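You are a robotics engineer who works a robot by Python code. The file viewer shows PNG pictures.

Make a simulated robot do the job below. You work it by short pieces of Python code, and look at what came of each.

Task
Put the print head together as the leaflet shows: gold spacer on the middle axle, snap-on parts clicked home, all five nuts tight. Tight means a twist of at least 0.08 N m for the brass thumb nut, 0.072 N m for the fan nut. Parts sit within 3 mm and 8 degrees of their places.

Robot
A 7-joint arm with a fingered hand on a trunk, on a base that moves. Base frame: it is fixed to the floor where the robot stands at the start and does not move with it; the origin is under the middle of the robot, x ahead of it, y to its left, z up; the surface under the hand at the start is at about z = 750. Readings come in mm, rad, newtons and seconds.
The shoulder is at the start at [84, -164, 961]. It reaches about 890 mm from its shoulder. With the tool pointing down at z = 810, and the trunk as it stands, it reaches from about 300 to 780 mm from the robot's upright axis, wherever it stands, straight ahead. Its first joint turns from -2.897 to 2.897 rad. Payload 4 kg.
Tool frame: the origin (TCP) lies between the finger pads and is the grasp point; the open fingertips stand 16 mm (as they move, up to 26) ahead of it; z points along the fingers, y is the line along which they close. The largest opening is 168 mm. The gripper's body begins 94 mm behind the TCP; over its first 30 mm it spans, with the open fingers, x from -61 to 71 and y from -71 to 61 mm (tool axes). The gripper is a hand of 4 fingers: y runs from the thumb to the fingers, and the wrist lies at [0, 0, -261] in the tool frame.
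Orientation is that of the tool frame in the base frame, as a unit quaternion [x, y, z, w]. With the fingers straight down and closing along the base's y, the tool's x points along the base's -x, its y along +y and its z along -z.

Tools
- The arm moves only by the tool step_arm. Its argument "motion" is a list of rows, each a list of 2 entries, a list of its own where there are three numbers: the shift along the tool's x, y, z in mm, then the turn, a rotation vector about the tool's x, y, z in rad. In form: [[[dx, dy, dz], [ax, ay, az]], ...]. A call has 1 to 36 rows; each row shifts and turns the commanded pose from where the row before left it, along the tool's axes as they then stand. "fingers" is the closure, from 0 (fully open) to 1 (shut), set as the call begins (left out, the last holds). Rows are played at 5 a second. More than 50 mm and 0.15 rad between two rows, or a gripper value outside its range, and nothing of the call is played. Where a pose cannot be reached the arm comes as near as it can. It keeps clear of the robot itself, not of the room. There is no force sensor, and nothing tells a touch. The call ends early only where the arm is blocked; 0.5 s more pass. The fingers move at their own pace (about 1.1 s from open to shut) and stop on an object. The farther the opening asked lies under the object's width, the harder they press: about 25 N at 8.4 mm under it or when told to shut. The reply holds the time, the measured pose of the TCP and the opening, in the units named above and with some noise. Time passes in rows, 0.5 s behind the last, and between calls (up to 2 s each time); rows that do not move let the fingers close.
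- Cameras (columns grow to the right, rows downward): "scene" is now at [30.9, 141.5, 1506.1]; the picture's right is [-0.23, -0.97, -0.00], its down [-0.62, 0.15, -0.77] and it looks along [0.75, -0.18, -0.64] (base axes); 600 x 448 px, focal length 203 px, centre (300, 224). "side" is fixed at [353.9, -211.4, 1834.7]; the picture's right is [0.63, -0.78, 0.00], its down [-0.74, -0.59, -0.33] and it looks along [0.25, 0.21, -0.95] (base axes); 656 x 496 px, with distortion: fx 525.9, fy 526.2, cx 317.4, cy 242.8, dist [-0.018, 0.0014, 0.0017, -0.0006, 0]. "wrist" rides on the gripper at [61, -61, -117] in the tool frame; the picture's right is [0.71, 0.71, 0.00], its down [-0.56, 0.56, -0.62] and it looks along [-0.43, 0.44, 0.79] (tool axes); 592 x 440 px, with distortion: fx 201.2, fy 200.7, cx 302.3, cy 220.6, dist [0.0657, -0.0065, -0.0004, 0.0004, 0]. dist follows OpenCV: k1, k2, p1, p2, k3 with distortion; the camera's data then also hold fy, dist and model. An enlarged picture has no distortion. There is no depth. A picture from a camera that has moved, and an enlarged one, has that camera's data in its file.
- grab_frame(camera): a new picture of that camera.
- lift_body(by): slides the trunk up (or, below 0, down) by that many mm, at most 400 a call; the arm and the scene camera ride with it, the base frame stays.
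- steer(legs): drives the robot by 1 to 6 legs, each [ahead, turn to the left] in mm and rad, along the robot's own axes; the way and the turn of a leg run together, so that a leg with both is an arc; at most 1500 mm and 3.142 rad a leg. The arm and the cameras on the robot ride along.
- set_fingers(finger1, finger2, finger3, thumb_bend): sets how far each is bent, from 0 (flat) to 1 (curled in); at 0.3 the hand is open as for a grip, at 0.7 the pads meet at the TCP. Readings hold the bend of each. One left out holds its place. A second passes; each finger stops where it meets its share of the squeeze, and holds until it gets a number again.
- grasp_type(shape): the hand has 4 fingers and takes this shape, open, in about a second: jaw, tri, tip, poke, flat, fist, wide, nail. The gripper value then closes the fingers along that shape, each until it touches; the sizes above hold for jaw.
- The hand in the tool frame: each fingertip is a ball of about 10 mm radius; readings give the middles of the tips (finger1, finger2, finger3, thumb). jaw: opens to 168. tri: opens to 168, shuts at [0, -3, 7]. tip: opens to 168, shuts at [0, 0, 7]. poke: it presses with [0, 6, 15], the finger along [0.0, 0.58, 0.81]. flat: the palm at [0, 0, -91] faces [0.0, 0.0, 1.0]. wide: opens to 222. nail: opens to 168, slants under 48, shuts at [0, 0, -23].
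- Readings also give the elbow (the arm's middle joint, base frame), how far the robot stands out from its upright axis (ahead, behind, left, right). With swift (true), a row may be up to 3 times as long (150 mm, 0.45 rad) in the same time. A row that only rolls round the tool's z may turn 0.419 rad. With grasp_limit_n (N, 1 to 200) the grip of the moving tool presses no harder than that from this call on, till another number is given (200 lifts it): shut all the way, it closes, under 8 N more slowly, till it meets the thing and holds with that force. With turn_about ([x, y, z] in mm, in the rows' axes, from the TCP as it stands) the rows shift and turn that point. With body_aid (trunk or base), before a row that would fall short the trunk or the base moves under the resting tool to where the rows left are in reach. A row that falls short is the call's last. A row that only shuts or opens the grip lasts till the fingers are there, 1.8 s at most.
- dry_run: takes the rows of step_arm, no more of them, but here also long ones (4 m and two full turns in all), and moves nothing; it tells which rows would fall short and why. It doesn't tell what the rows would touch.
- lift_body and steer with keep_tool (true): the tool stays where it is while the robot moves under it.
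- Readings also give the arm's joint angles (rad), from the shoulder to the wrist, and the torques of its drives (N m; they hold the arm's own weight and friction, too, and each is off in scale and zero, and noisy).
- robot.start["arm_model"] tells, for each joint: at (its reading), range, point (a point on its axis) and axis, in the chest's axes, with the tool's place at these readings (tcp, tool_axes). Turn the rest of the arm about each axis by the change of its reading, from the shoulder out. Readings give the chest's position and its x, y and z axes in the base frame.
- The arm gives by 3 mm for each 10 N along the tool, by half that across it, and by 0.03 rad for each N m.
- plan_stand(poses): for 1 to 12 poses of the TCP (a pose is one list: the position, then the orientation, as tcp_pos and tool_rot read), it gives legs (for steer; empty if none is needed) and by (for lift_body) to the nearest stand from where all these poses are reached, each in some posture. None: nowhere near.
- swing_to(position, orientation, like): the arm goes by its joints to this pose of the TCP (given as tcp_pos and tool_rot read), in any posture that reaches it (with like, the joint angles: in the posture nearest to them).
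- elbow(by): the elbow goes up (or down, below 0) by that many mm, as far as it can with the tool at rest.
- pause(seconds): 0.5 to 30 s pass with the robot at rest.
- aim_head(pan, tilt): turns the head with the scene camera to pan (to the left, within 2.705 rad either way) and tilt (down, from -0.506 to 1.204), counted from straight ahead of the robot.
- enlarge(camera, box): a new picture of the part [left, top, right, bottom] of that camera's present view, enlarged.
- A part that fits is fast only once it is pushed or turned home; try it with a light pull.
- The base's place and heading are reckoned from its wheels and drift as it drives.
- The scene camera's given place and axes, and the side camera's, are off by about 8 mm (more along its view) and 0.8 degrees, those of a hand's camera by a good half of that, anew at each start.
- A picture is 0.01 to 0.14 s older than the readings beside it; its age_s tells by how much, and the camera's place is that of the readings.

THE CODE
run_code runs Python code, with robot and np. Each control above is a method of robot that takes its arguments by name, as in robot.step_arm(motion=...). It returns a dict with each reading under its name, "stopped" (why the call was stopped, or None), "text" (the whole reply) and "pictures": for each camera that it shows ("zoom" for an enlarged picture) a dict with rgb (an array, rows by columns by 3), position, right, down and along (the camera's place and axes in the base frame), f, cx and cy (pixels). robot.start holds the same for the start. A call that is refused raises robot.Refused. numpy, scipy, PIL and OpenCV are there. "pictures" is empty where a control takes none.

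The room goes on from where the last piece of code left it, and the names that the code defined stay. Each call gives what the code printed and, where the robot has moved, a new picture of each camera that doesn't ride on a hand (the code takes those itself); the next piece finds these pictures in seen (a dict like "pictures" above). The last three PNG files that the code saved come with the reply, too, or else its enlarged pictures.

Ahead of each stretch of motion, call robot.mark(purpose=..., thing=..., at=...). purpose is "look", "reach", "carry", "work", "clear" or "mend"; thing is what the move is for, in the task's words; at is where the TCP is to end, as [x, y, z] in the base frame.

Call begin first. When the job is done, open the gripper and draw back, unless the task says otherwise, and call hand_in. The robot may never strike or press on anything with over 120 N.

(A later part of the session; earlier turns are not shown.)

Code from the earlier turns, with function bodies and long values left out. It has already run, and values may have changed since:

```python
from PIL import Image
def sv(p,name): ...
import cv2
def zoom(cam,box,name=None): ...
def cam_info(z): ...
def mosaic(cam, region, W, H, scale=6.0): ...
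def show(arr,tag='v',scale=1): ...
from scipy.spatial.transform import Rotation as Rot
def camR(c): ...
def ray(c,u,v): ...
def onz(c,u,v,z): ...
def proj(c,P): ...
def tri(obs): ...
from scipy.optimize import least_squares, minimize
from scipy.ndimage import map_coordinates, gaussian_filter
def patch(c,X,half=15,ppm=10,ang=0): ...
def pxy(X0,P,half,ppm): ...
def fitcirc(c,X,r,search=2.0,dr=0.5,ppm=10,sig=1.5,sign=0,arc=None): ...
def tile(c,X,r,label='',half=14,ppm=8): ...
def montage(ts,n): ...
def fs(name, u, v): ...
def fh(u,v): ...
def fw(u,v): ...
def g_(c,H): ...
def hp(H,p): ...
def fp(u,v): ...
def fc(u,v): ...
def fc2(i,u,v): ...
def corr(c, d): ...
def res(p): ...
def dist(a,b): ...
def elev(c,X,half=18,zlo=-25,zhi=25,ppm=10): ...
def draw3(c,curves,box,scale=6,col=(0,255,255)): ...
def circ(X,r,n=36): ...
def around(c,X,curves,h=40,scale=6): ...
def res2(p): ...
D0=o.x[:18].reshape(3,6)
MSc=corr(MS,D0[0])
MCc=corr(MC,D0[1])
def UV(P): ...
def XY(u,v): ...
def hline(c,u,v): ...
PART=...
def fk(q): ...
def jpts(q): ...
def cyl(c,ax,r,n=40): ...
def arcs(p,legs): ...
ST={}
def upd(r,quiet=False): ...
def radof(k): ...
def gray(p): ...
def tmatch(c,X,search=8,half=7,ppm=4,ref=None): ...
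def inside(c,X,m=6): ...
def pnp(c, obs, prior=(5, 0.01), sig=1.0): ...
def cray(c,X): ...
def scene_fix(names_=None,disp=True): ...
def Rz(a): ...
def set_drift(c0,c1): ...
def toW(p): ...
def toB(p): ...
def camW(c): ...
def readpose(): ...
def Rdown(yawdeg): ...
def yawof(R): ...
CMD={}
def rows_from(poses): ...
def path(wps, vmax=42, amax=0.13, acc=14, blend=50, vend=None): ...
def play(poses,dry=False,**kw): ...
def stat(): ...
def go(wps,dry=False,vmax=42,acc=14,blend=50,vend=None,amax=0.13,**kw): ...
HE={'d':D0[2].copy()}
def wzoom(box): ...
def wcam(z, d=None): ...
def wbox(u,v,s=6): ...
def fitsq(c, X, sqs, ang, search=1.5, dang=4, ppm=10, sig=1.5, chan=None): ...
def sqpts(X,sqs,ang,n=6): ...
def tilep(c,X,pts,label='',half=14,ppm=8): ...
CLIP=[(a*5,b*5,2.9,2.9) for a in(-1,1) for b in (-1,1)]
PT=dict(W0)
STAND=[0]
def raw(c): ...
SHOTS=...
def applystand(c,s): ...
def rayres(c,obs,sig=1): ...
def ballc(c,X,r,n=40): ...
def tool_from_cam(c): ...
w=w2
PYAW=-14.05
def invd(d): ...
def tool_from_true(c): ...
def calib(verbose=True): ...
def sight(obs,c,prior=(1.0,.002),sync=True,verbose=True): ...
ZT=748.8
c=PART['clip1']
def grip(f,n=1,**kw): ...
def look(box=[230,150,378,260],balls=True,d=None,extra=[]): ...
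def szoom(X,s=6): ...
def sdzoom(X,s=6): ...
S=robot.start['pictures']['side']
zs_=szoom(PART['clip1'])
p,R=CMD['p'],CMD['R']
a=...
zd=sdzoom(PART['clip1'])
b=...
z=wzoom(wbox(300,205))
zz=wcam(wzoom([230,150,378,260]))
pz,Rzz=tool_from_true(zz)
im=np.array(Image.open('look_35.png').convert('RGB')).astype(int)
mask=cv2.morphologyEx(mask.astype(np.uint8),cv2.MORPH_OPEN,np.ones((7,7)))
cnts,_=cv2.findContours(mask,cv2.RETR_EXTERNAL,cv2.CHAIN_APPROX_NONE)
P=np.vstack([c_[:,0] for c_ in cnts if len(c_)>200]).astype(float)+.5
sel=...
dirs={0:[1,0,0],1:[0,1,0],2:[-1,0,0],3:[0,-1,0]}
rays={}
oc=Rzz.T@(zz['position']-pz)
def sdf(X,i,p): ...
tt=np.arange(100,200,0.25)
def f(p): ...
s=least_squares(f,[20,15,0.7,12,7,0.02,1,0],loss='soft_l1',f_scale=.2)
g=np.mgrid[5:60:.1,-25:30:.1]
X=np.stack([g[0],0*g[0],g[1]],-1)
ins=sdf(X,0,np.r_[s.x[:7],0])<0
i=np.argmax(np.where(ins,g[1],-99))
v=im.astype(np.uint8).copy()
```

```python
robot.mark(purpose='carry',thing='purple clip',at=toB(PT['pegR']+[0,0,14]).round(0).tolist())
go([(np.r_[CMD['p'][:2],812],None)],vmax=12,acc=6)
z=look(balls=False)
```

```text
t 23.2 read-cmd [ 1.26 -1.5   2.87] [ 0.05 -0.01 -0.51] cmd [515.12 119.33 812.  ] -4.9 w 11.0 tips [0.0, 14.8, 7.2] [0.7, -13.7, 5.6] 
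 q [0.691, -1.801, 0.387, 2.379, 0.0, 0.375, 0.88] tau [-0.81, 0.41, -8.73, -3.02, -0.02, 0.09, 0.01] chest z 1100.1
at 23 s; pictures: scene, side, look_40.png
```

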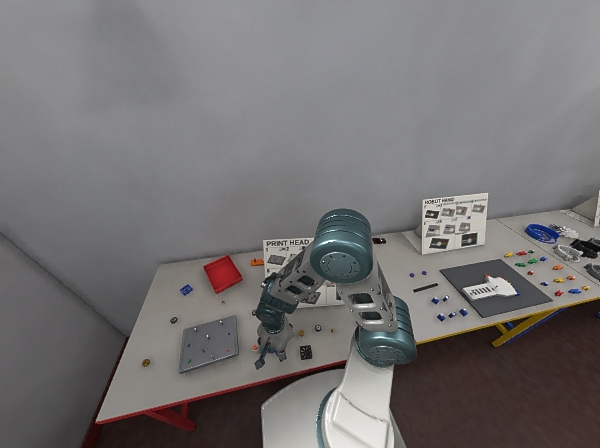

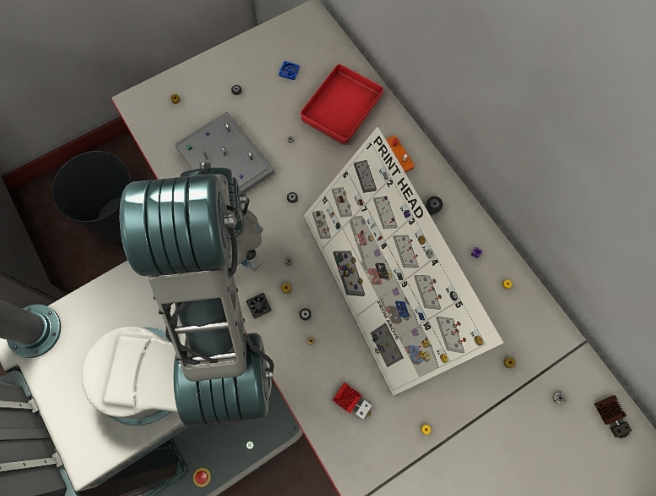

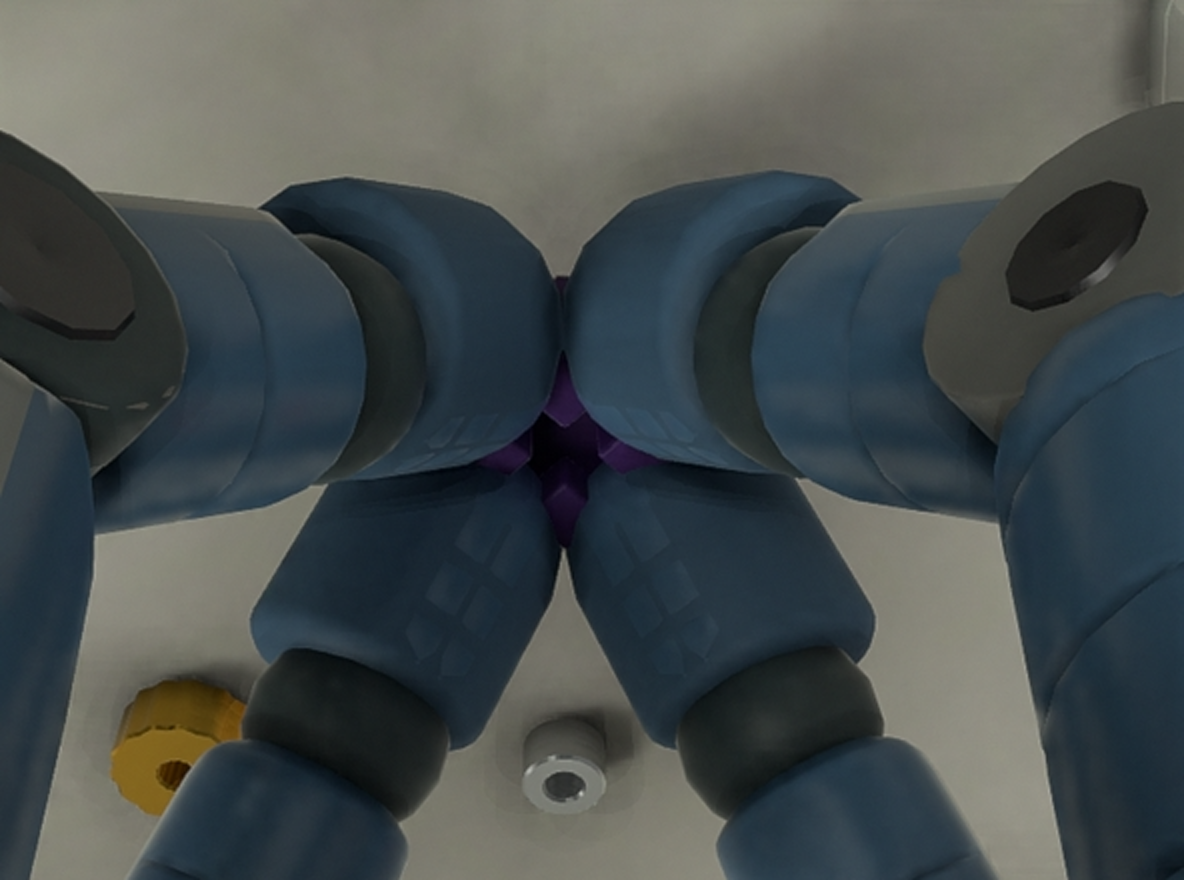

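```python
z35=dict(zz); z35['rgb']=cv2.resize(np.array(Image.open('look_35.png').convert('RGB')),None,fx=.5,fy=.5,interpolation=cv2.INTER_AREA)
best=[]
for dz in (-1.5,-.75,0,.75,1.5):
    X2,a,s=fitsq(z35,PART['clip1']+[0,0,dz],CLIP,-4.9,search=2.5); best.append((s,X2,a)); print(dz,round(s,3),Rzz.T@(X2-pz),a-yawof(Rzz))
X2,a=best[2][1:]
HELD={'t':Rzz.T@(X2-pz),'yaw':a-yawof(Rzz)}; print(HELD)
g=PT['pegR']
go([(np.r_[CMD['p'][:2]+[20,18],850],None),(np.r_[g[:2],850],PYAW),(np.r_[g[:2],822],PYAW)],blend=30)
w=robot.grab_frame(camera='wrist')['pictures']['wrist']; show(w['rgb'],'w',2)
```

```text
-1.5 3.538 [-0.08 -0.42  5.63] -0.11599864149846617
-0.75 3.449 [ 0.28 -0.75  4.88] 0.05927786975667715
0 3.33 [ 0.76 -1.13  4.13] -0.2040402377816921
0.75 3.318 [ 1.1  -1.58  3.38] -0.050568086564685366
1.5 3.335 [ 1.44 -1.91  2.63] -0.04390235085075389
{'t': array([ 0.76, -1.13,  4.13]), 'yaw': np.float64(-0.2040402377816921)}
t 25.1 read-cmd [ 3.09 -2.29  3.41] [ 0.29 -0.12 -0.15] cmd [654.57 248.17 822.  ] -14.0 w 11.0 tips [0.0, 14.8, 7.2] [0.7, -13.7, 5.6] 
 q [0.337, -1.426, 0.661, 1.778, -0.003, 0.7, 1.014] tau [-0.01, -0.47, -13.4, -4.3, 0.05, -0.09, 0.01] chest z 1096.6
at 25 s; pictures: scene, side, w_41.png
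```

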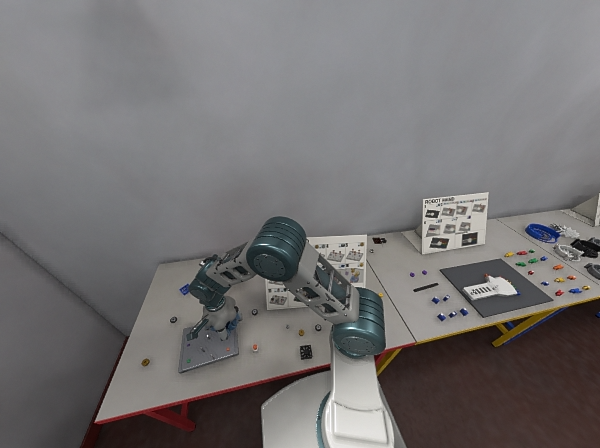

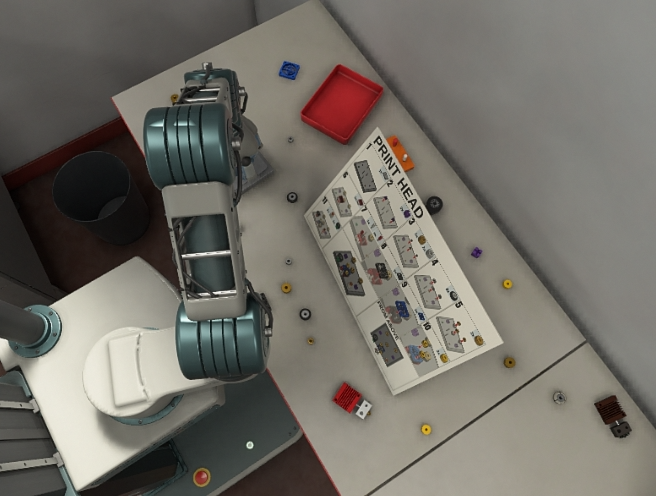

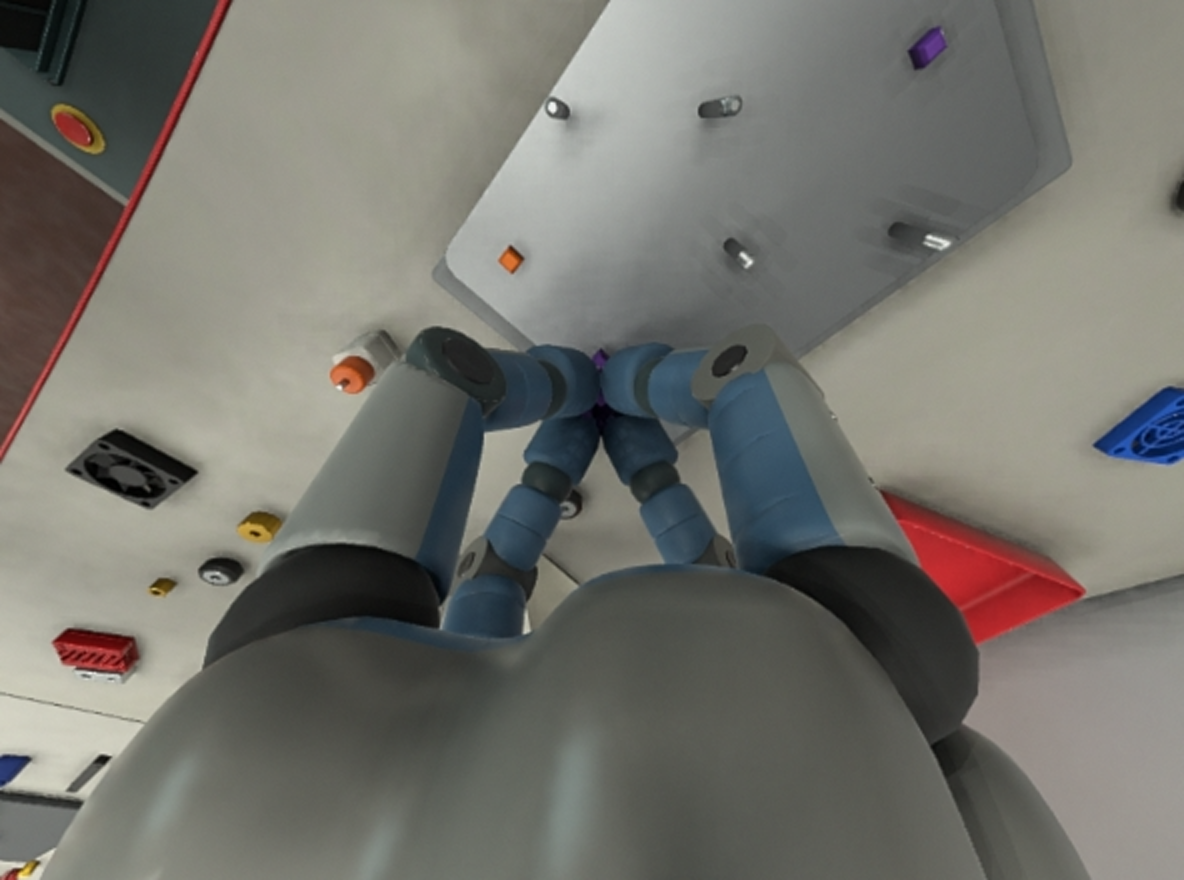

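```python
cw=wcam(w); ZP=773.9
ZA={}
ts=[]
for k,dz in [('pegO',-2),('pegL',-2),('pegR',-2),('stAb',17),('stBb',17),('axMb',14),('axLb',14)]:
    X=PT[k]+[0,0,dz]; z=wcam(wzoom(wbox(*proj(cw,X)))); ZA[k]=z
    cur=[circ(np.r_[PT[k][:2],ZP],2.5,12),circ(np.r_[PT[k][:2],ZP+(5.2 if 'peg' in k else 30)],2.5,12)]
    ts.append(around(z,X,cur,60 if 'peg' in k else 110,440/(120 if 'peg' in k else 220)))
show(montage(ts,4),'pf')
ax=np.array([np.cos(np.radians(PYAW)),np.sin(np.radians(PYAW))]); ay=np.array([-ax[1],ax[0]])
for k in ('axLb','axRb','stAb','stBb','pegL','pegR','pegG','pegO'): d=(PT[k]-PT['axMb'])[:2]; print(k,round(d@ax,2),round(d@ay,2))
```

```text
axLb 39.92 45.0
axRb 39.87 -45.02
stAb -39.08 16.09
stBb -71.11 -15.87
pegL -3.45 67.32
pegR -3.43 -68.67
pegG -55.07 61.3
pegO -56.98 -63.44
at 25 s; pictures: pf_42.png
```

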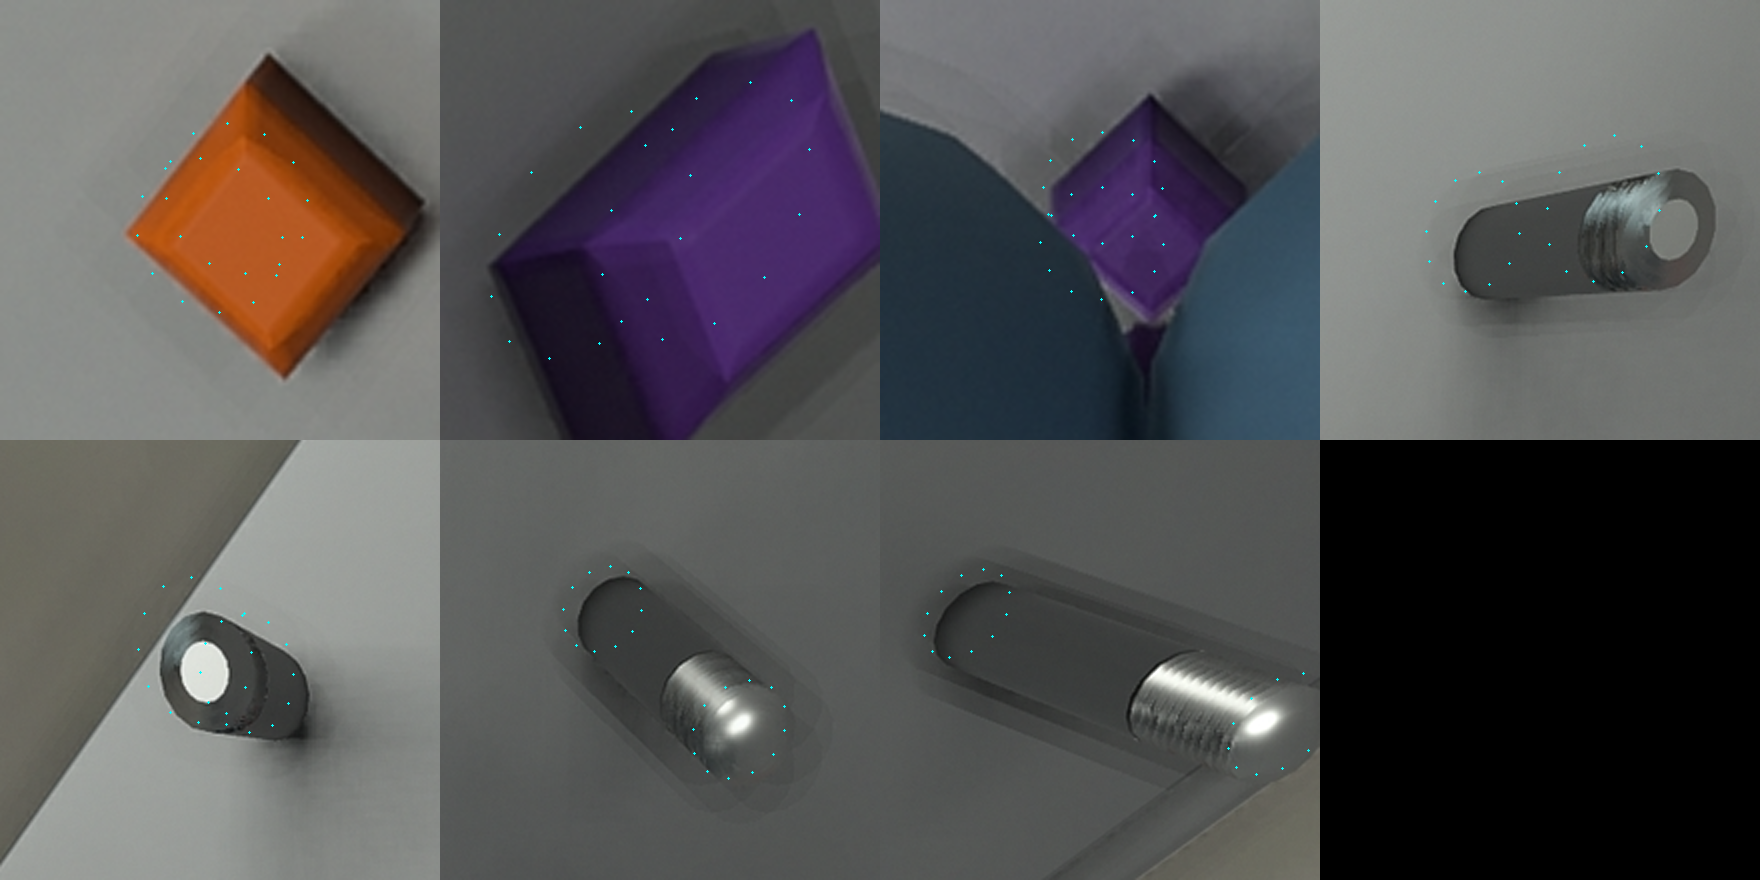

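```python
PL=dict(o=PT['axMb'][:2].copy(),yaw=PYAW,z=773.9)
PM={'axM':[0,0],'axL':[40,45],'axR':[40,-45],'stA':[-39,16],'stB':[-71,-16],'pegL':[-3,68],'pegR':[-3,-68],'pegG':[-54.6,62],'pegO':[-56.5,-62.8]}
PEG={'pegL':[3,2,4,5.2],'pegR':[3,2,4,5.2],'pegG':[4,3,4,5.2],'pegO':[3.5,2.5,4,5.2]}  # half width, top half width, chamfer start, top
STUD={'ax':[2.5,19,28],'st':[2.0,29,38]}  # radius, thread start, top
def pw(ab,z=0):
    return np.r_[PL['o']+Rz(np.radians(PL['yaw']))[:2,:2]@np.array(ab,float),PL['z']+z]
def peg_edges(X,dims,cpos,yaw,mask=None):
    h,ht,z1,z2=dims; R=Rz(np.radians(yaw)); cs=np.array([[1,1],[-1,1],[-1,-1],[1,-1]],float)
    V=[np.c_[cs*a,np.full(4,z)]@R.T+X for a,z in ((h,0),(h,z1),(ht,z2))]
    def front(l,i):
        a,b,c=V[l][i],V[l][(i+1)%4],V[l+1][i]; return np.cross(b-a,c-a)@(cpos-a)>0
    E=[];M=[]
    for i in range(4):
        j=(i+1)%4
        E+=[(V[0][i],V[0][j]),(V[1][i],V[1][j]),(V[2][i],V[2][j]),(V[0][i],V[1][i])]
        M+=[front(0,i),front(0,i)!=front(1,i),not front(1,i),front(0,i)!=front(0,(i-1)%4)]
    t=np.array([.2,.35,.5,.65,.8])[:,None]
    P=np.concatenate([a+(b-a)*t for a,b in E]); T=np.concatenate([np.tile((b-a)/np.linalg.norm(b-a),(5,1)) for a,b in E])
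    return P,T,np.repeat(M,5)
def arc_edges(X,r,a0,a1,n):
    t=np.linspace(a0,a1,n); return X+np.c_[r*np.cos(t),r*np.sin(t),0*t],np.c_[-np.sin(t),np.cos(t),0*t]
def side_edges(X,r,z0,z1,cpos,n=8):
    d=(cpos-X)[:2]; a=np.arctan2(d[1],d[0]); b=np.arccos(min(r/np.linalg.norm(d),1)); P=[]
    for s in(-1,1):
        for z in np.linspace(z0,z1,n): P.append(X+[r*np.cos(a+s*b),r*np.sin(a+s*b),z])
    return np.array(P),np.tile([0,0,1.],(2*n,1))
def stud_edges(X,dims,cpos,z0=0):
    r,zt,H=dims; d=(cpos-X)[:2]; a=np.arctan2(d[1],d[0])
    parts=[side_edges(X,r,z0+1,zt-1,cpos),arc_edges(X+[0,0,zt],r,a-1.1,a+1.1,9),arc_edges(X,r,a-1.2,a+1.2,11)]
    P=np.concatenate([p[0] for p in parts]); m=np.ones(len(P),bool)
    if z0>0: m[-11:]=False
    return P,np.concatenate([p[1] for p in parts]),m
COVER={}
def feat_edges(k,cpos):
    X=pw(PM[k])
    return peg_edges(X,PEG[k],cpos,PL['yaw']) if k in PEG else stud_edges(X,STUD[k[:2]],cpos,COVER.get(k,0))
def fingermask(c):
    if '_fm' not in c:
        im=c['rgb'].astype(int); m=((im[...,2]-im[...,0])>12)&((im[...,1]-im[...,0])>7)
        m=cv2.morphologyEx(m.astype(np.uint8),cv2.MORPH_OPEN,np.ones((9,9))); c['_fm']=cv2.dilate(m,np.ones((13,13)))>0
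    return c['_fm']
def search_edges(c,P,T,rng,chroma=False,minm=1.0,fm=True,near=0.5):
    if '_s' not in c: c['_s']=np.stack([gaussian_filter(c['rgb'][...,i].astype(np.float32),1.0) for i in range(3)],-1)
    uv=np.atleast_2d(proj(c,P)); t=np.atleast_2d(proj(c,P+T*0.1))-uv; t/=np.linalg.norm(t,axis=1)[:,None]; n=np.c_[-t[:,1],t[:,0]]
    ppm=c['f']/((P.mean(0)-c['position'])@camR(c))[2]; K=max(3,int(rng*ppm)); s=np.arange(-K-1,K+1.01,0.5)
    Q=uv[:,None,None]+n[:,None,None]*s[None,:,None,None]+t[:,None,None]*np.array([-1.5,0,1.5])[None,None,:,None]-.5
    v=np.stack([map_coordinates(c['_s'][...,i],[Q[...,1],Q[...,0]],order=1,mode='nearest').mean(2) for i in range(3)],-1)
    if chroma: v=(v-v.mean(-1,keepdims=True))/(v.mean(-1,keepdims=True)+30)*150; v=np.tanh(np.linalg.norm(v,axis=-1,keepdims=True)/25)*60
    g=np.linalg.norm(v[:,2:]-v[:,:-2],axis=-1); s=s[1:-1]; gw=g*(1-near*(s/(K+1))**2); j=np.argmax(gw,1).clip(1,len(s)-2); i=np.arange(len(P))
    a,b,cc=g[i,j-1],g[i,j],g[i,j+1]; off=s[j]+0.5*np.clip((a-cc)/(2*np.minimum(a-2*b+cc,-1e-6)),-1,1)
    h,w_=c['rgb'].shape[:2]; m=uv+n*off[:,None]; ok=(b>minm)&(m[:,0]>3)&(m[:,0]<w_-3)&(m[:,1]>3)&(m[:,1]<h-3)&(j>1)&(j<len(s)-2)
    if fm: ok&=~fingermask(c)[m[:,1].astype(int).clip(0,h-1),m[:,0].astype(int).clip(0,w_-1)]
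    return m,n,ok,ppm
def shift(c,d,pivot=None):  # world translation d[:3], world rotation d[3:] about the camera
    for key in ('_s',):
        if key not in c: c['_s']=np.stack([gaussian_filter(c['rgb'][...,i].astype(np.float32),1.0) for i in range(3)],-1)
    fingermask(c); o_=dict(c); o_['position']=c['position']+d[:3]
    if len(d)>3:
        R=Rot.from_rotvec(d[3:]).as_matrix()
        for k in('right','down','along'): o_[k]=R@c[k]
    return o_
def edgefit(views,setp,x0,sig,rngs=(1.5,0.8,0.5,0.4)):
    # views: list of (cam(x), edges(cpos), chroma); setp(x) installs model values
    x=np.array(x0,float); x0=x.copy()
    for rng in rngs:
        setp(x); meas=[]
        for cam,ed,chroma in views:
            c=cam(x); P,T,M=ed(c['position']); m,n,ok,ppm=search_edges(c,P,T,rng,chroma); meas.append((m,n,ok&M,ppm))
        def f(x):
            setp(x); out=[(x-x0)/sig]
            for (cam,ed,_),(m,n,ok,ppm) in zip(views,meas):
                c=cam(x); P=ed(c['position'])[0]; out.append((((proj(c,P)-m)*n).sum(1)/np.hypot(0.8,0.12*ppm))[ok])
            return np.concatenate(out)
        s=least_squares(f,x,loss='cauchy',x_scale=sig,max_nfev=25); x=s.x
    setp(x); return x,s,meas
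def drawfit(c,ed,meas=None,size=300):
    P,T,M=ed(c['position']); uv=proj(c,P[M]); lo,hi=uv.min(0),uv.max(0); h=max(hi-lo)/2+15; m=(lo+hi)/2
    h_,w_=c['rgb'].shape[:2]; x0,y0=m-h
    A=np.array([[size/(2*h),0,-(x0-.5)*size/(2*h)-.5],[0,size/(2*h),-(y0-.5)*size/(2*h)-.5]])
    im=cv2.warpAffine(c['rgb'],A,(size,size),flags=cv2.INTER_CUBIC).copy()
    ok=meas[2][M] if meas is not None else np.ones(len(uv),bool)
    for p,o_ in zip((uv-[x0,y0])*size/(2*h)-.5,ok): cv2.circle(im,(int(round(p[0])),int(round(p[1]))),1,(0,255,255) if o_ else (255,0,0),-1)
    return im
ZV={k.rstrip('b'):v for k,v in ZA.items()}
def crop(c,X,h):
    u,v=proj(c,X); x0,y0=max(int(u-h),0),max(int(v-h),0); o_={k:val for k,val in c.items() if k[0]!='_'}; o_['rgb']=c['rgb'][y0:y0+2*h,x0:x0+2*h].copy(); o_['cx']=c['cx']-x0; o_['cy']=c['cy']-y0; return o_
SV={k:crop(MSc,pw(PM[k],0 if k in PEG else 15),70) for k in PM}; CV={k:crop(MCc,pw(PM[k],0 if k in PEG else 15),45) for k in PM}
# coarse: camera translation from the pegs
views=[((lambda x,k=k:shift(ZV[k],x[:3])),(lambda cp,k=k:feat_edges(k,cp)),True) for k in ('pegO','pegL','pegR')]
x,s,meas=edgefit(views,lambda x:None,[0,0,0],np.array([3,3,3.]),rngs=(3,2,1)); print(x); dW=x.copy()
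pk=['pegL','pegR','pegG','pegO']
def setp(x):
    PL['o']=x[6:8].copy(); PL['yaw']=x[8]; PL['z']=x[9]
    for i,k in enumerate(pk): PM[k]=x[10+2*i:12+2*i].tolist()
    for k,(a,b) in {'pegL':(18,19),'pegR':(18,19),'pegG':(20,21),'pegO':(22,23)}.items(): PEG[k]=[x[a],x[a]-x[b],x[24],x[25]]
    STUD['ax'][:2]=x[26:28]; STUD['st'][:2]=x[28:30]
x0=np.r_[dW,0,0,0,PL['o'],PL['yaw'],PL['z'],np.ravel([PM[k] for k in pk]),3,1,4,1,3.5,1,4,5.2,2.5,19,2,29]
sig=np.r_[[2]*3,[.002]*3,.5,.5,.3,.3,[1]*8,[.5]*6,1,1,.2,2,.2,2]
views=[((lambda x,k=k:shift(ZV[k],x[:6])),(lambda cp,k=k:feat_edges(k,cp)),k in PEG) for k in ZV]
views+=[((lambda x,k=k,V=V:V[k]),(lambda cp,k=k:feat_edges(k,cp)),k in PEG) for V in (SV,CV) for k in PM]
x,s,meas=edgefit(views,setp,x0,sig,rngs=(1.5,1,0.7,0.5))
print(x[:6]*[1,1,1,57.3,57.3,57.3],PL,{k:np.round(PM[k],2).tolist() for k in pk},{k:np.round(v,2).tolist() for k,v in PEG.items()},STUD)
show(montage([drawfit(cam(x),ed,m,220) for (cam,ed,_),m in zip(views,meas)],8),'pf')
```

```text
[-1.13 -0.02  0.04]
[-1.14  0.46  1.12 -0.15  0.14 -0.06] {'o': array([674.46, 313.93]), 'yaw': np.float64(-14.10562018158973), 'z': np.float64(773.8845967404668)} {'pegL': [-3.15, 67.88], 'pegR': [-3.04, -68.16], 'pegG': [-54.6, 62.0], 'pegO': [-57.03, -63.28]} {'pegL': [2.98, 1.98, 5.16, 5.2], 'pegR': [2.98, 1.98, 5.16, 5.2], 'pegG': [4.0, 3.0, 5.16, 5.2], 'pegO': [3.72, 2.72, 5.16, 5.2]} {'ax': [np.float64(2.4669632294272876), np.float64(20.708843340778394), 28], 'st': [np.float64(1.9707693068007988), np.float64(30.641072181233607), 38]}
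at 25 s; pictures: pf_43.png
```

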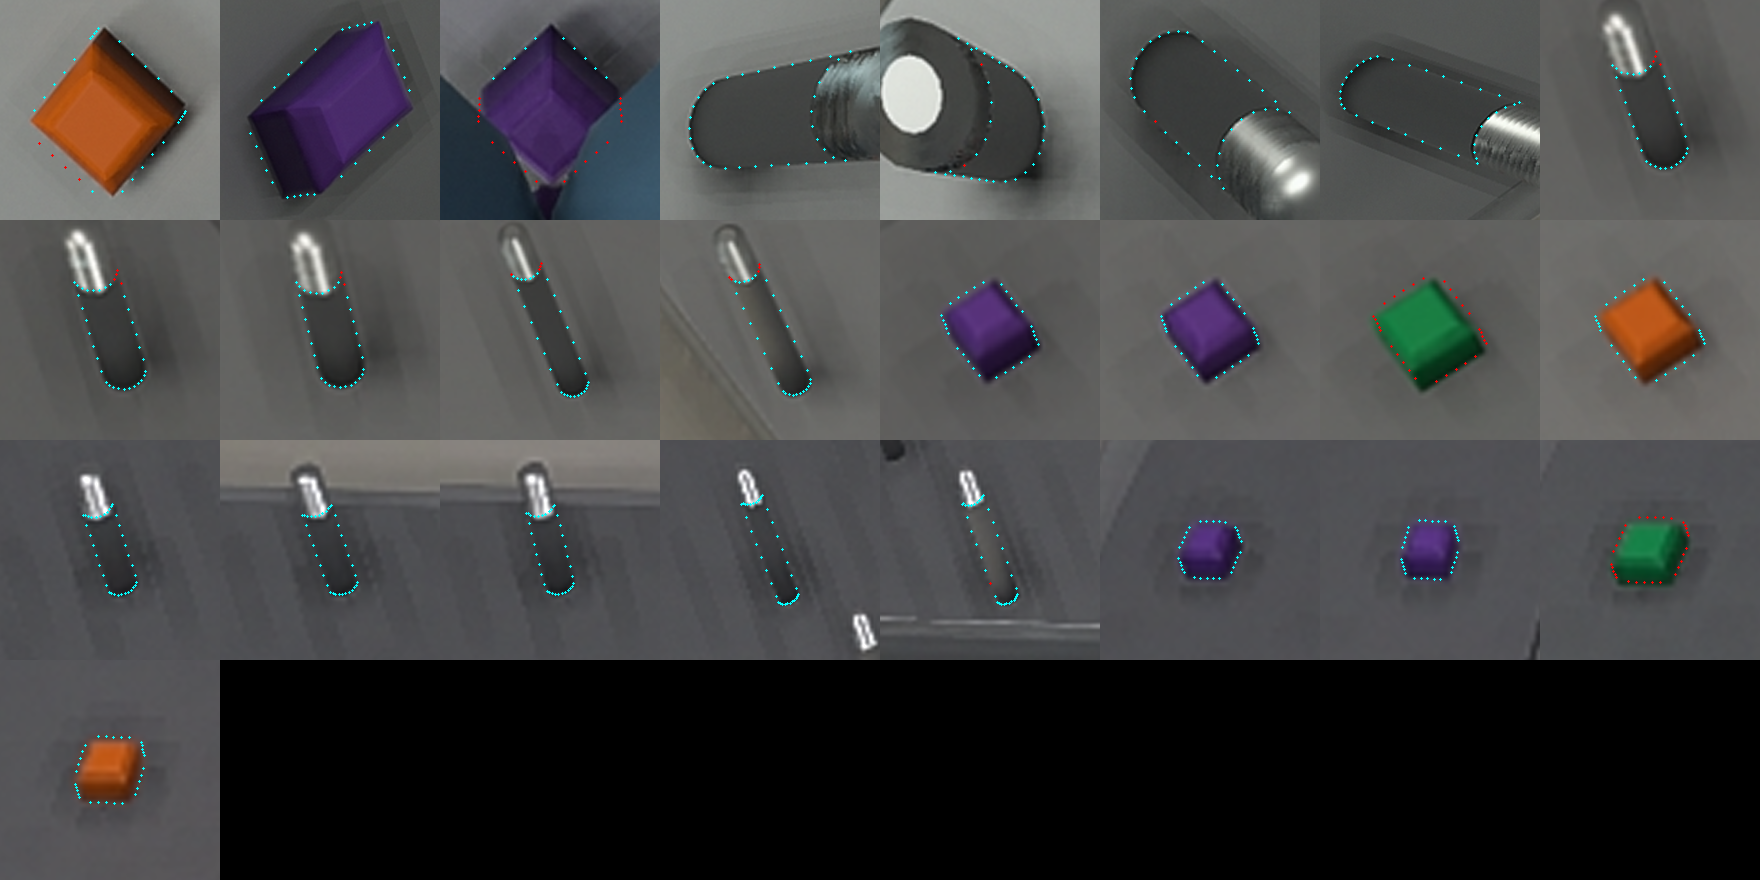

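```python
def fingermask(c):
    if '_fm' not in c:
        im=c['rgb'].astype(int); m=((im[...,2]-im[...,0])>12)&((im[...,1]-im[...,0])>7)&(im[...,2]>im[...,1])&((im[...,2]-im[...,1])<0.42*im[...,2])
        m=cv2.morphologyEx(m.astype(np.uint8),cv2.MORPH_OPEN,np.ones((9,9))); c['_fm']=cv2.dilate(m,np.ones((13,13)))>0
    return c['_fm']
for V in (SV,CV,ZV):
    for c_ in V.values(): c_.pop('_fm',None)
for V in (SV,CV):
    for c_ in V.values(): c_['_fm']=np.zeros(c_['rgb'].shape[:2],bool)
x0=x.copy(); x0[10:18]=[-3,68,-3,-68,-55,62,-57,-63]; x0[18:26]=[3,1,4,1,3.5,1,4,5]; sig[19]=sig[21]=sig[23]=0.1; sig[24]=sig[25]=0.3
views=[(a,b,False) for a,b,_ in views]
x,s,meas=edgefit(views,setp,x0,sig,rngs=(.8,0.6,0.5,.4))
print(x[:6]*[1,1,1,57.3,57.3,57.3],PL,{k:np.round(PM[k],2).tolist() for k in pk},{k:np.round(v,2).tolist() for k,v in PEG.items()},STUD)
show(montage([drawfit(cam(x),ed,m,220) for (cam,ed,_),m in zip(views,meas)],8),'pf')
ts=[]
for k in ('stA','stB','axM','axL'):
    c_=shift(ZV[k],x[:6]); H=38 if k[0]=='s' else 28
    ts.append(around(c_,pw(PM[k],H),[circ(pw(PM[k],H),1,10),circ(pw(PM[k],H-1.5),STUD[k[:2]][0],16)],70,3))
for k in ('stA','axM'):
    H=38 if k[0]=='s' else 28
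    ts.append(around(MSc,pw(PM[k],H),[circ(pw(PM[k],H),1,10),circ(pw(PM[k],H-1.5),STUD[k[:2]][0],16)],21,10))
show(montage(ts,3),'top')
```

```text
[-1.06  0.63  1.08 -0.23  0.16 -0.03] {'o': array([674.48, 313.92]), 'yaw': np.float64(-14.07944973688354), 'z': np.float64(773.805443429435)} {'pegL': [-3.04, 68.0], 'pegR': [-3.01, -68.12], 'pegG': [-55.02, 61.89], 'pegO': [-57.02, -63.09]} {'pegL': [2.97, 1.97, 4.38, 5.0], 'pegR': [2.97, 1.97, 4.38, 5.0], 'pegG': [3.97, 2.97, 4.38, 5.0], 'pegO': [3.48, 2.48, 4.38, 5.0]} {'ax': [np.float64(2.4636283187536745), np.float64(20.718192704829438), 28], 'st': [np.float64(1.9687297505638133), np.float64(30.721486337483164), 38]}
at 25 s; pictures: pf_44.png, top_45.png
```

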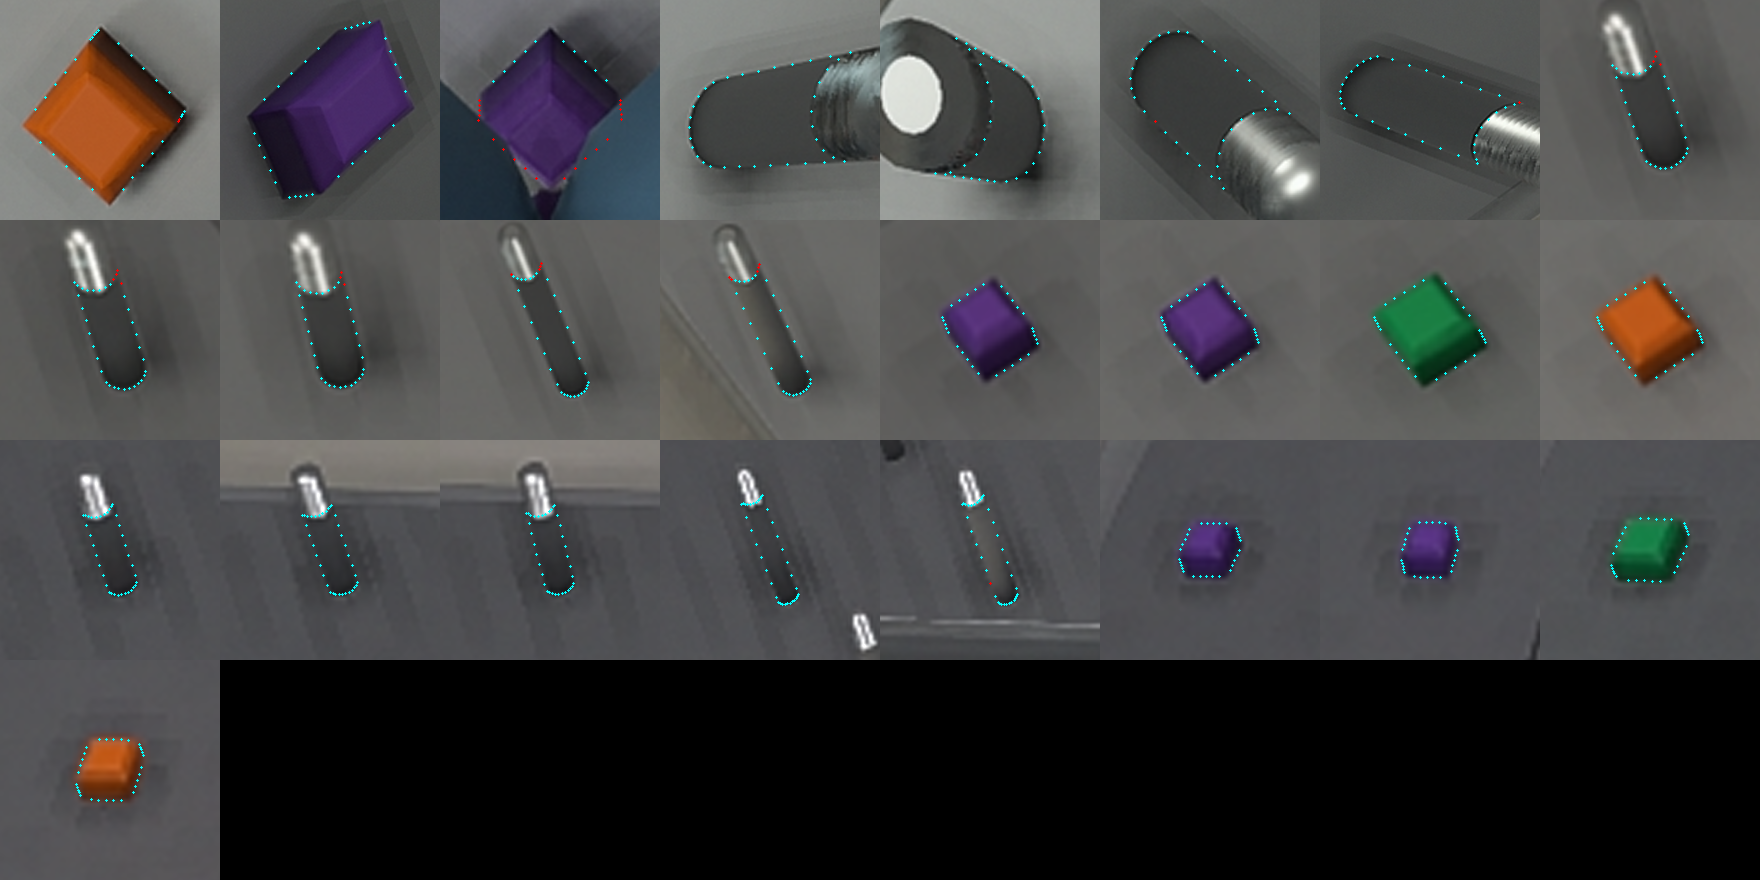

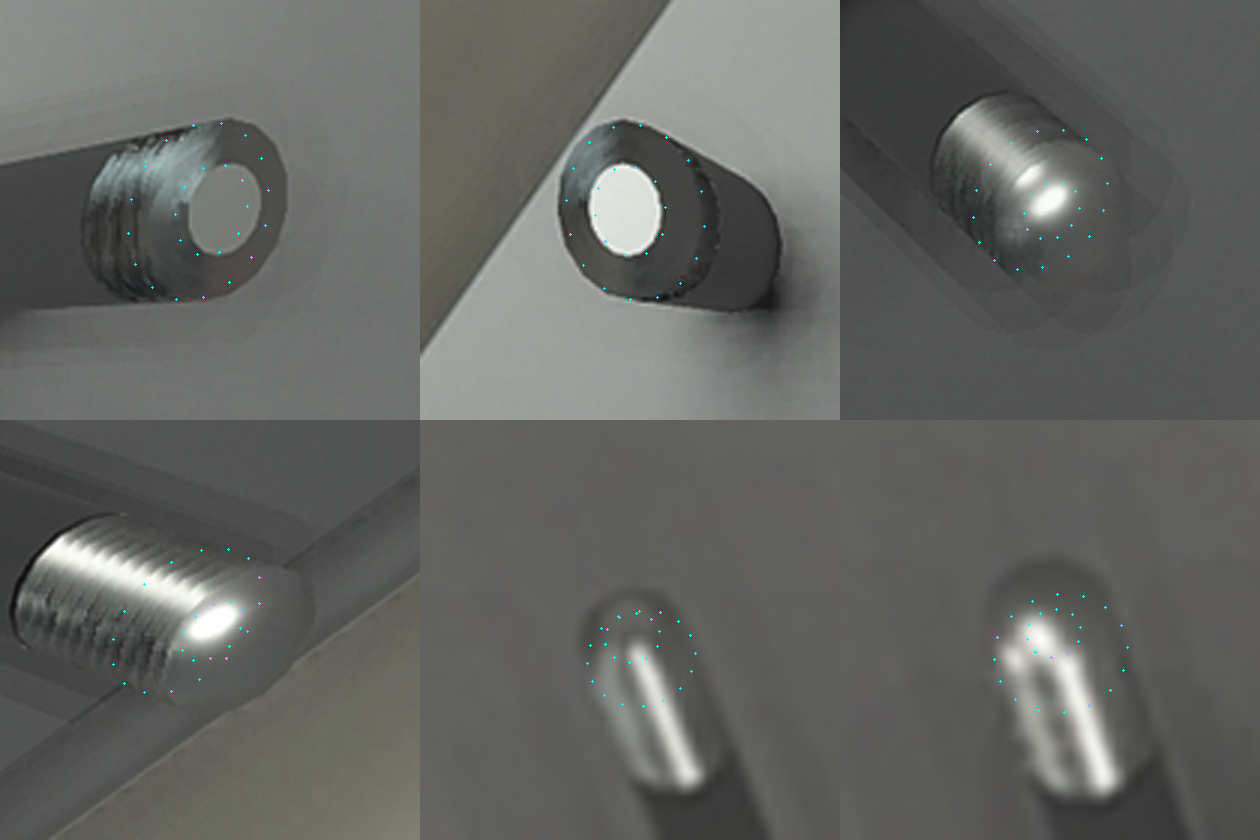

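```python
PM.update(pegL=[-3,68],pegR=[-3,-68],pegG=[-55,62],pegO=[-57,-63]); STUD['ax'][2]=30; STUD['st'][2]=39; PYAW=PL['yaw']
EXTRA={}   # name -> (centre, edges(cpos))
FEAT=list(PM)
def occluded(c,X):
    # by the palm and the near fingers: rough mask in the wrist frame
    u,v=proj(c,X); return v>275 or (v>170 and (v>170+(200-u)*1.35 and u<235 or v>170+(u-400)*1.35 and u>360))
def locate(keys=None,rngs=(2.5,1.5,0.8,0.5),sync=True,disp=True,rot=.002,init=None):
    w=robot.grab_frame(camera='wrist')['pictures']['wrist']; cw=wcam(w); views=[]; used=[]
    for k in (keys or FEAT+list(EXTRA)):
        if k in EXTRA: X,ed=EXTRA[k]
        else: X=pw(PM[k],2 if k in PEG else (COVER.get(k,0)+STUD[k[:2]][1])/2); ed=(lambda cp,k=k:feat_edges(k,cp))
        if not inside(cw,X,15) or (keys is None and (occluded(cw,X) or np.linalg.norm(X-cw['position'])>330)): continue
        P=ed(cw['position'])[0]; uv=proj(cw,P); ext=(uv.max(0)-uv.min(0))+16; s_=min(6,592/ext[0],440/ext[1])
        z=wcam(wzoom(wbox(*(uv.max(0)+uv.min(0))/2,s_))); views.append(((lambda x,z=z:shift(z,x)),ed,False)); used.append(k)
    x,s,meas=edgefit(views,lambda x:None,np.zeros(6) if init is None else np.r_[init,0,0,0],np.r_[[2.]*3,[rot]*3],rngs=rngs)
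    ct=shift(cw,x); p,R=tool_from_true(ct); sd=np.sqrt(np.diag(np.linalg.inv(s.jac.T@s.jac)))
    print('sight',p,'yaw',round(yawof(R),2),'tilt',R[:2,2]*57.3,'| -cmd',p-CMD['p'],round((yawof(R)-yawof(CMD['R'])+180)%360-180,2),'| -read',p-readpose()[0],'| fix',x*[1,1,1,57.3,57.3,57.3],'sd',sd[:3],{k:int(m[2].sum()) for k,m in zip(used,meas)},'rms',np.sqrt(np.mean(s.fun[6:]**2)).round(2))
    if disp: show(montage([drawfit(cam(x),ed,m,200) for (cam,ed,_),m in zip(views,meas)],min(6,len(views))),'loc')
    LOC.update(x=x,p=p,R=R,w=w,cam=ct)
    LOG.append(dict(cam=raw(w),stand=STAND[0],true=raw(ct),tcp=np.array(ST['tcp_pos']),rot=np.array(ST['tool_rot']),n=len(used),q=np.array(ST['joint angles'])))
    if sync: CMD['p']=p.copy(); CMD['R']=Rdown(yawof(R))
    return p,R
LOC={}; LOG=[]
def wz(X,s=6):  # wrist zoom at a world point, with the last fix applied
    return shift(wcam(wzoom(wbox(*proj(LOC['cam'],X),s))),LOC['x'])
print(pz)
p,R=locate()
HELD={'t':np.array([0.3,-0.75,4.9]),'yaw':-0.1}
def aim(X,yaw,zb,h):  # TCP so that the held part's axis is over X, its bottom at zb
    R=Rdown(yaw-HELD['yaw']); o_=R@HELD['t']; return (np.r_[X[:2]-o_[:2],zb+h+HELD['t'][2]],yaw-HELD['yaw'])
tg=aim(pw(PM['pegR']),PYAW,PL['z']+7,15.8); print(tg)
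go([(np.r_[tg[0][:2],tg[0][2]+8],tg[1]),tg],vmax=7,acc=5,blend=4)
p,R=locate()
```

```text
[515.94 117.85 768.7 ]
sight [656.46 246.83 824.2 ] yaw -14.21 tilt [0.06 0.16] | -cmd [ 1.89 -1.34  2.2 ] -0.16 | -read [-1.2   0.95 -1.21] | fix [-1.32  0.51  0.88 -0.18  0.07 -0.03] sd [0.19 0.15 0.1 ] {'axM': 35, 'axL': 36, 'axR': 3, 'stA': 36, 'stB': 34, 'pegL': 30, 'pegR': 10, 'pegO': 29} rms 0.7
(array([655.69, 248.22, 801.51]), np.float64(-13.97944973688354))
t 26.4 read-cmd [-0.22 -0.63 -0.69] [ 0.29 -0.12 -0.22] cmd [655.69 248.22 801.51] -14.0 w 11.0 tips [0.0, 14.8, 7.2] [0.7, -13.7, 5.6] 
 q [0.328, -1.426, 0.717, 1.782, -0.002, 0.639, 1.023] tau [-0.55, -0.31, -13.62, -4.03, 0.0, -0.07, 0.05] chest z 1096.6
sight [653.84 249.08 801.3 ] yaw -14.2 tilt [0.09 0.12] | -cmd [-1.84  0.86 -0.2 ] -0.22 | -read [-1.62  1.48  0.49] | fix [-0.82  2.31  0.11 -0.16 -0.   -0.14] sd [0.13 0.14 0.08] {'axM': 36, 'axL': 36, 'axR': 0, 'stA': 36, 'stB': 34, 'pegL': 30, 'pegR': 0, 'pegO': 30} rms 0.7
at 26 s; pictures: scene, side, loc_46.png, loc_47.png
```

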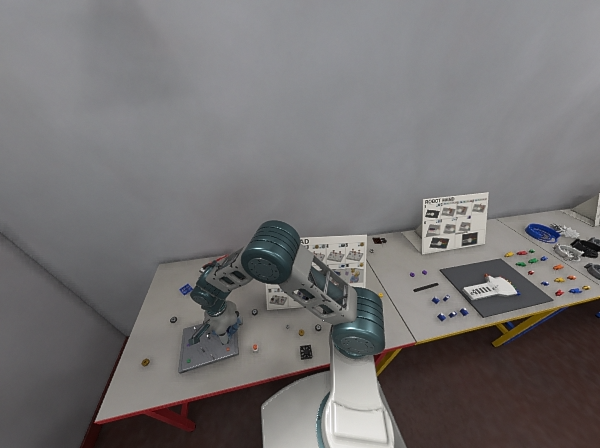

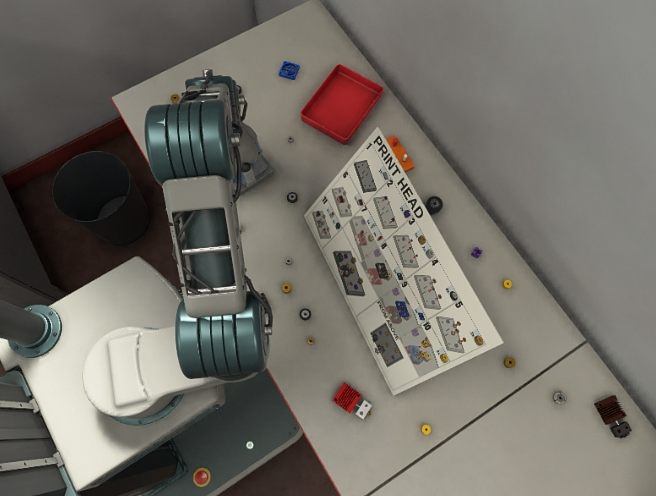

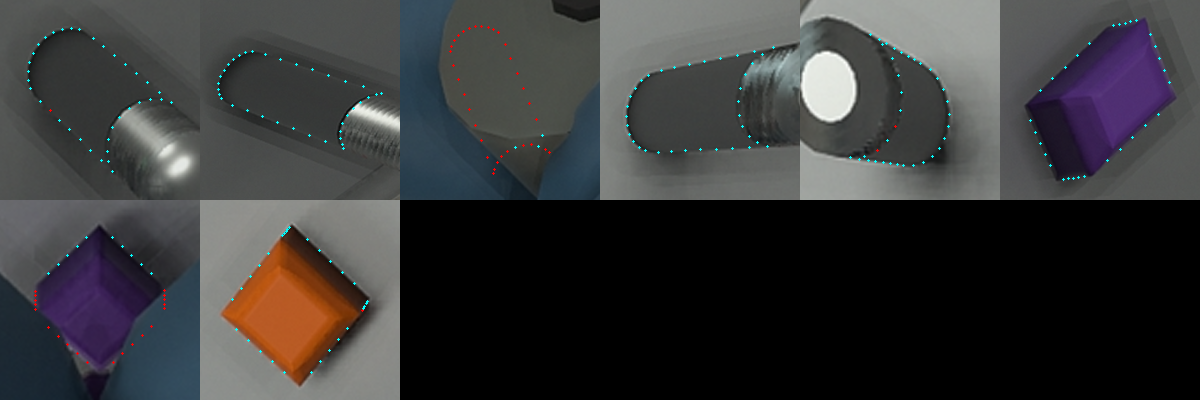

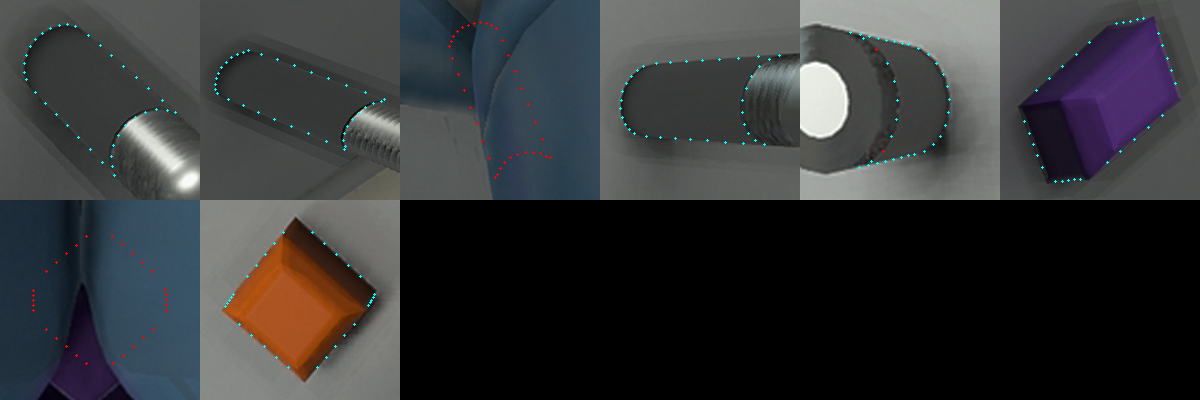

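```python
go([(tg[0]+[0,0,-0.5],tg[1])])
p,R=locate(keys=['axM','axL','stA','stB','pegL','pegO'],disp=False)
```

```text
t 26.9 read-cmd [ 0.98 -1.82  2.01] [ 0.29 -0.12 -0.22] cmd [655.69 248.22 801.01] -14.0 w 11.0 tips [0.0, 14.8, 7.2] [0.7, -13.7, 5.6] 
 q [0.328, -1.422, 0.719, 1.778, -0.002, 0.639, 1.018] tau [-0.19, 0.12, -13.21, -4.42, -0.12, 0.08, -0.01] chest z 1096.6
sight [655.62 248.3  801.29] yaw -14.21 tilt [0.1  0.18] | -cmd [-0.07  0.08  0.29] -0.23 | -read [-1.05  1.9  -1.72] | fix [-0.77  2.1  -0.13 -0.13 -0.05 -0.12] sd [0.13 0.14 0.08] {'axM': 34, 'axL': 36, 'stA': 36, 'stB': 35, 'pegL': 30, 'pegO': 30} rms 0.73
at 27 s; pictures: scene, side, 180_zoom.png, 181_zoom.png, 182_zoom.png
```

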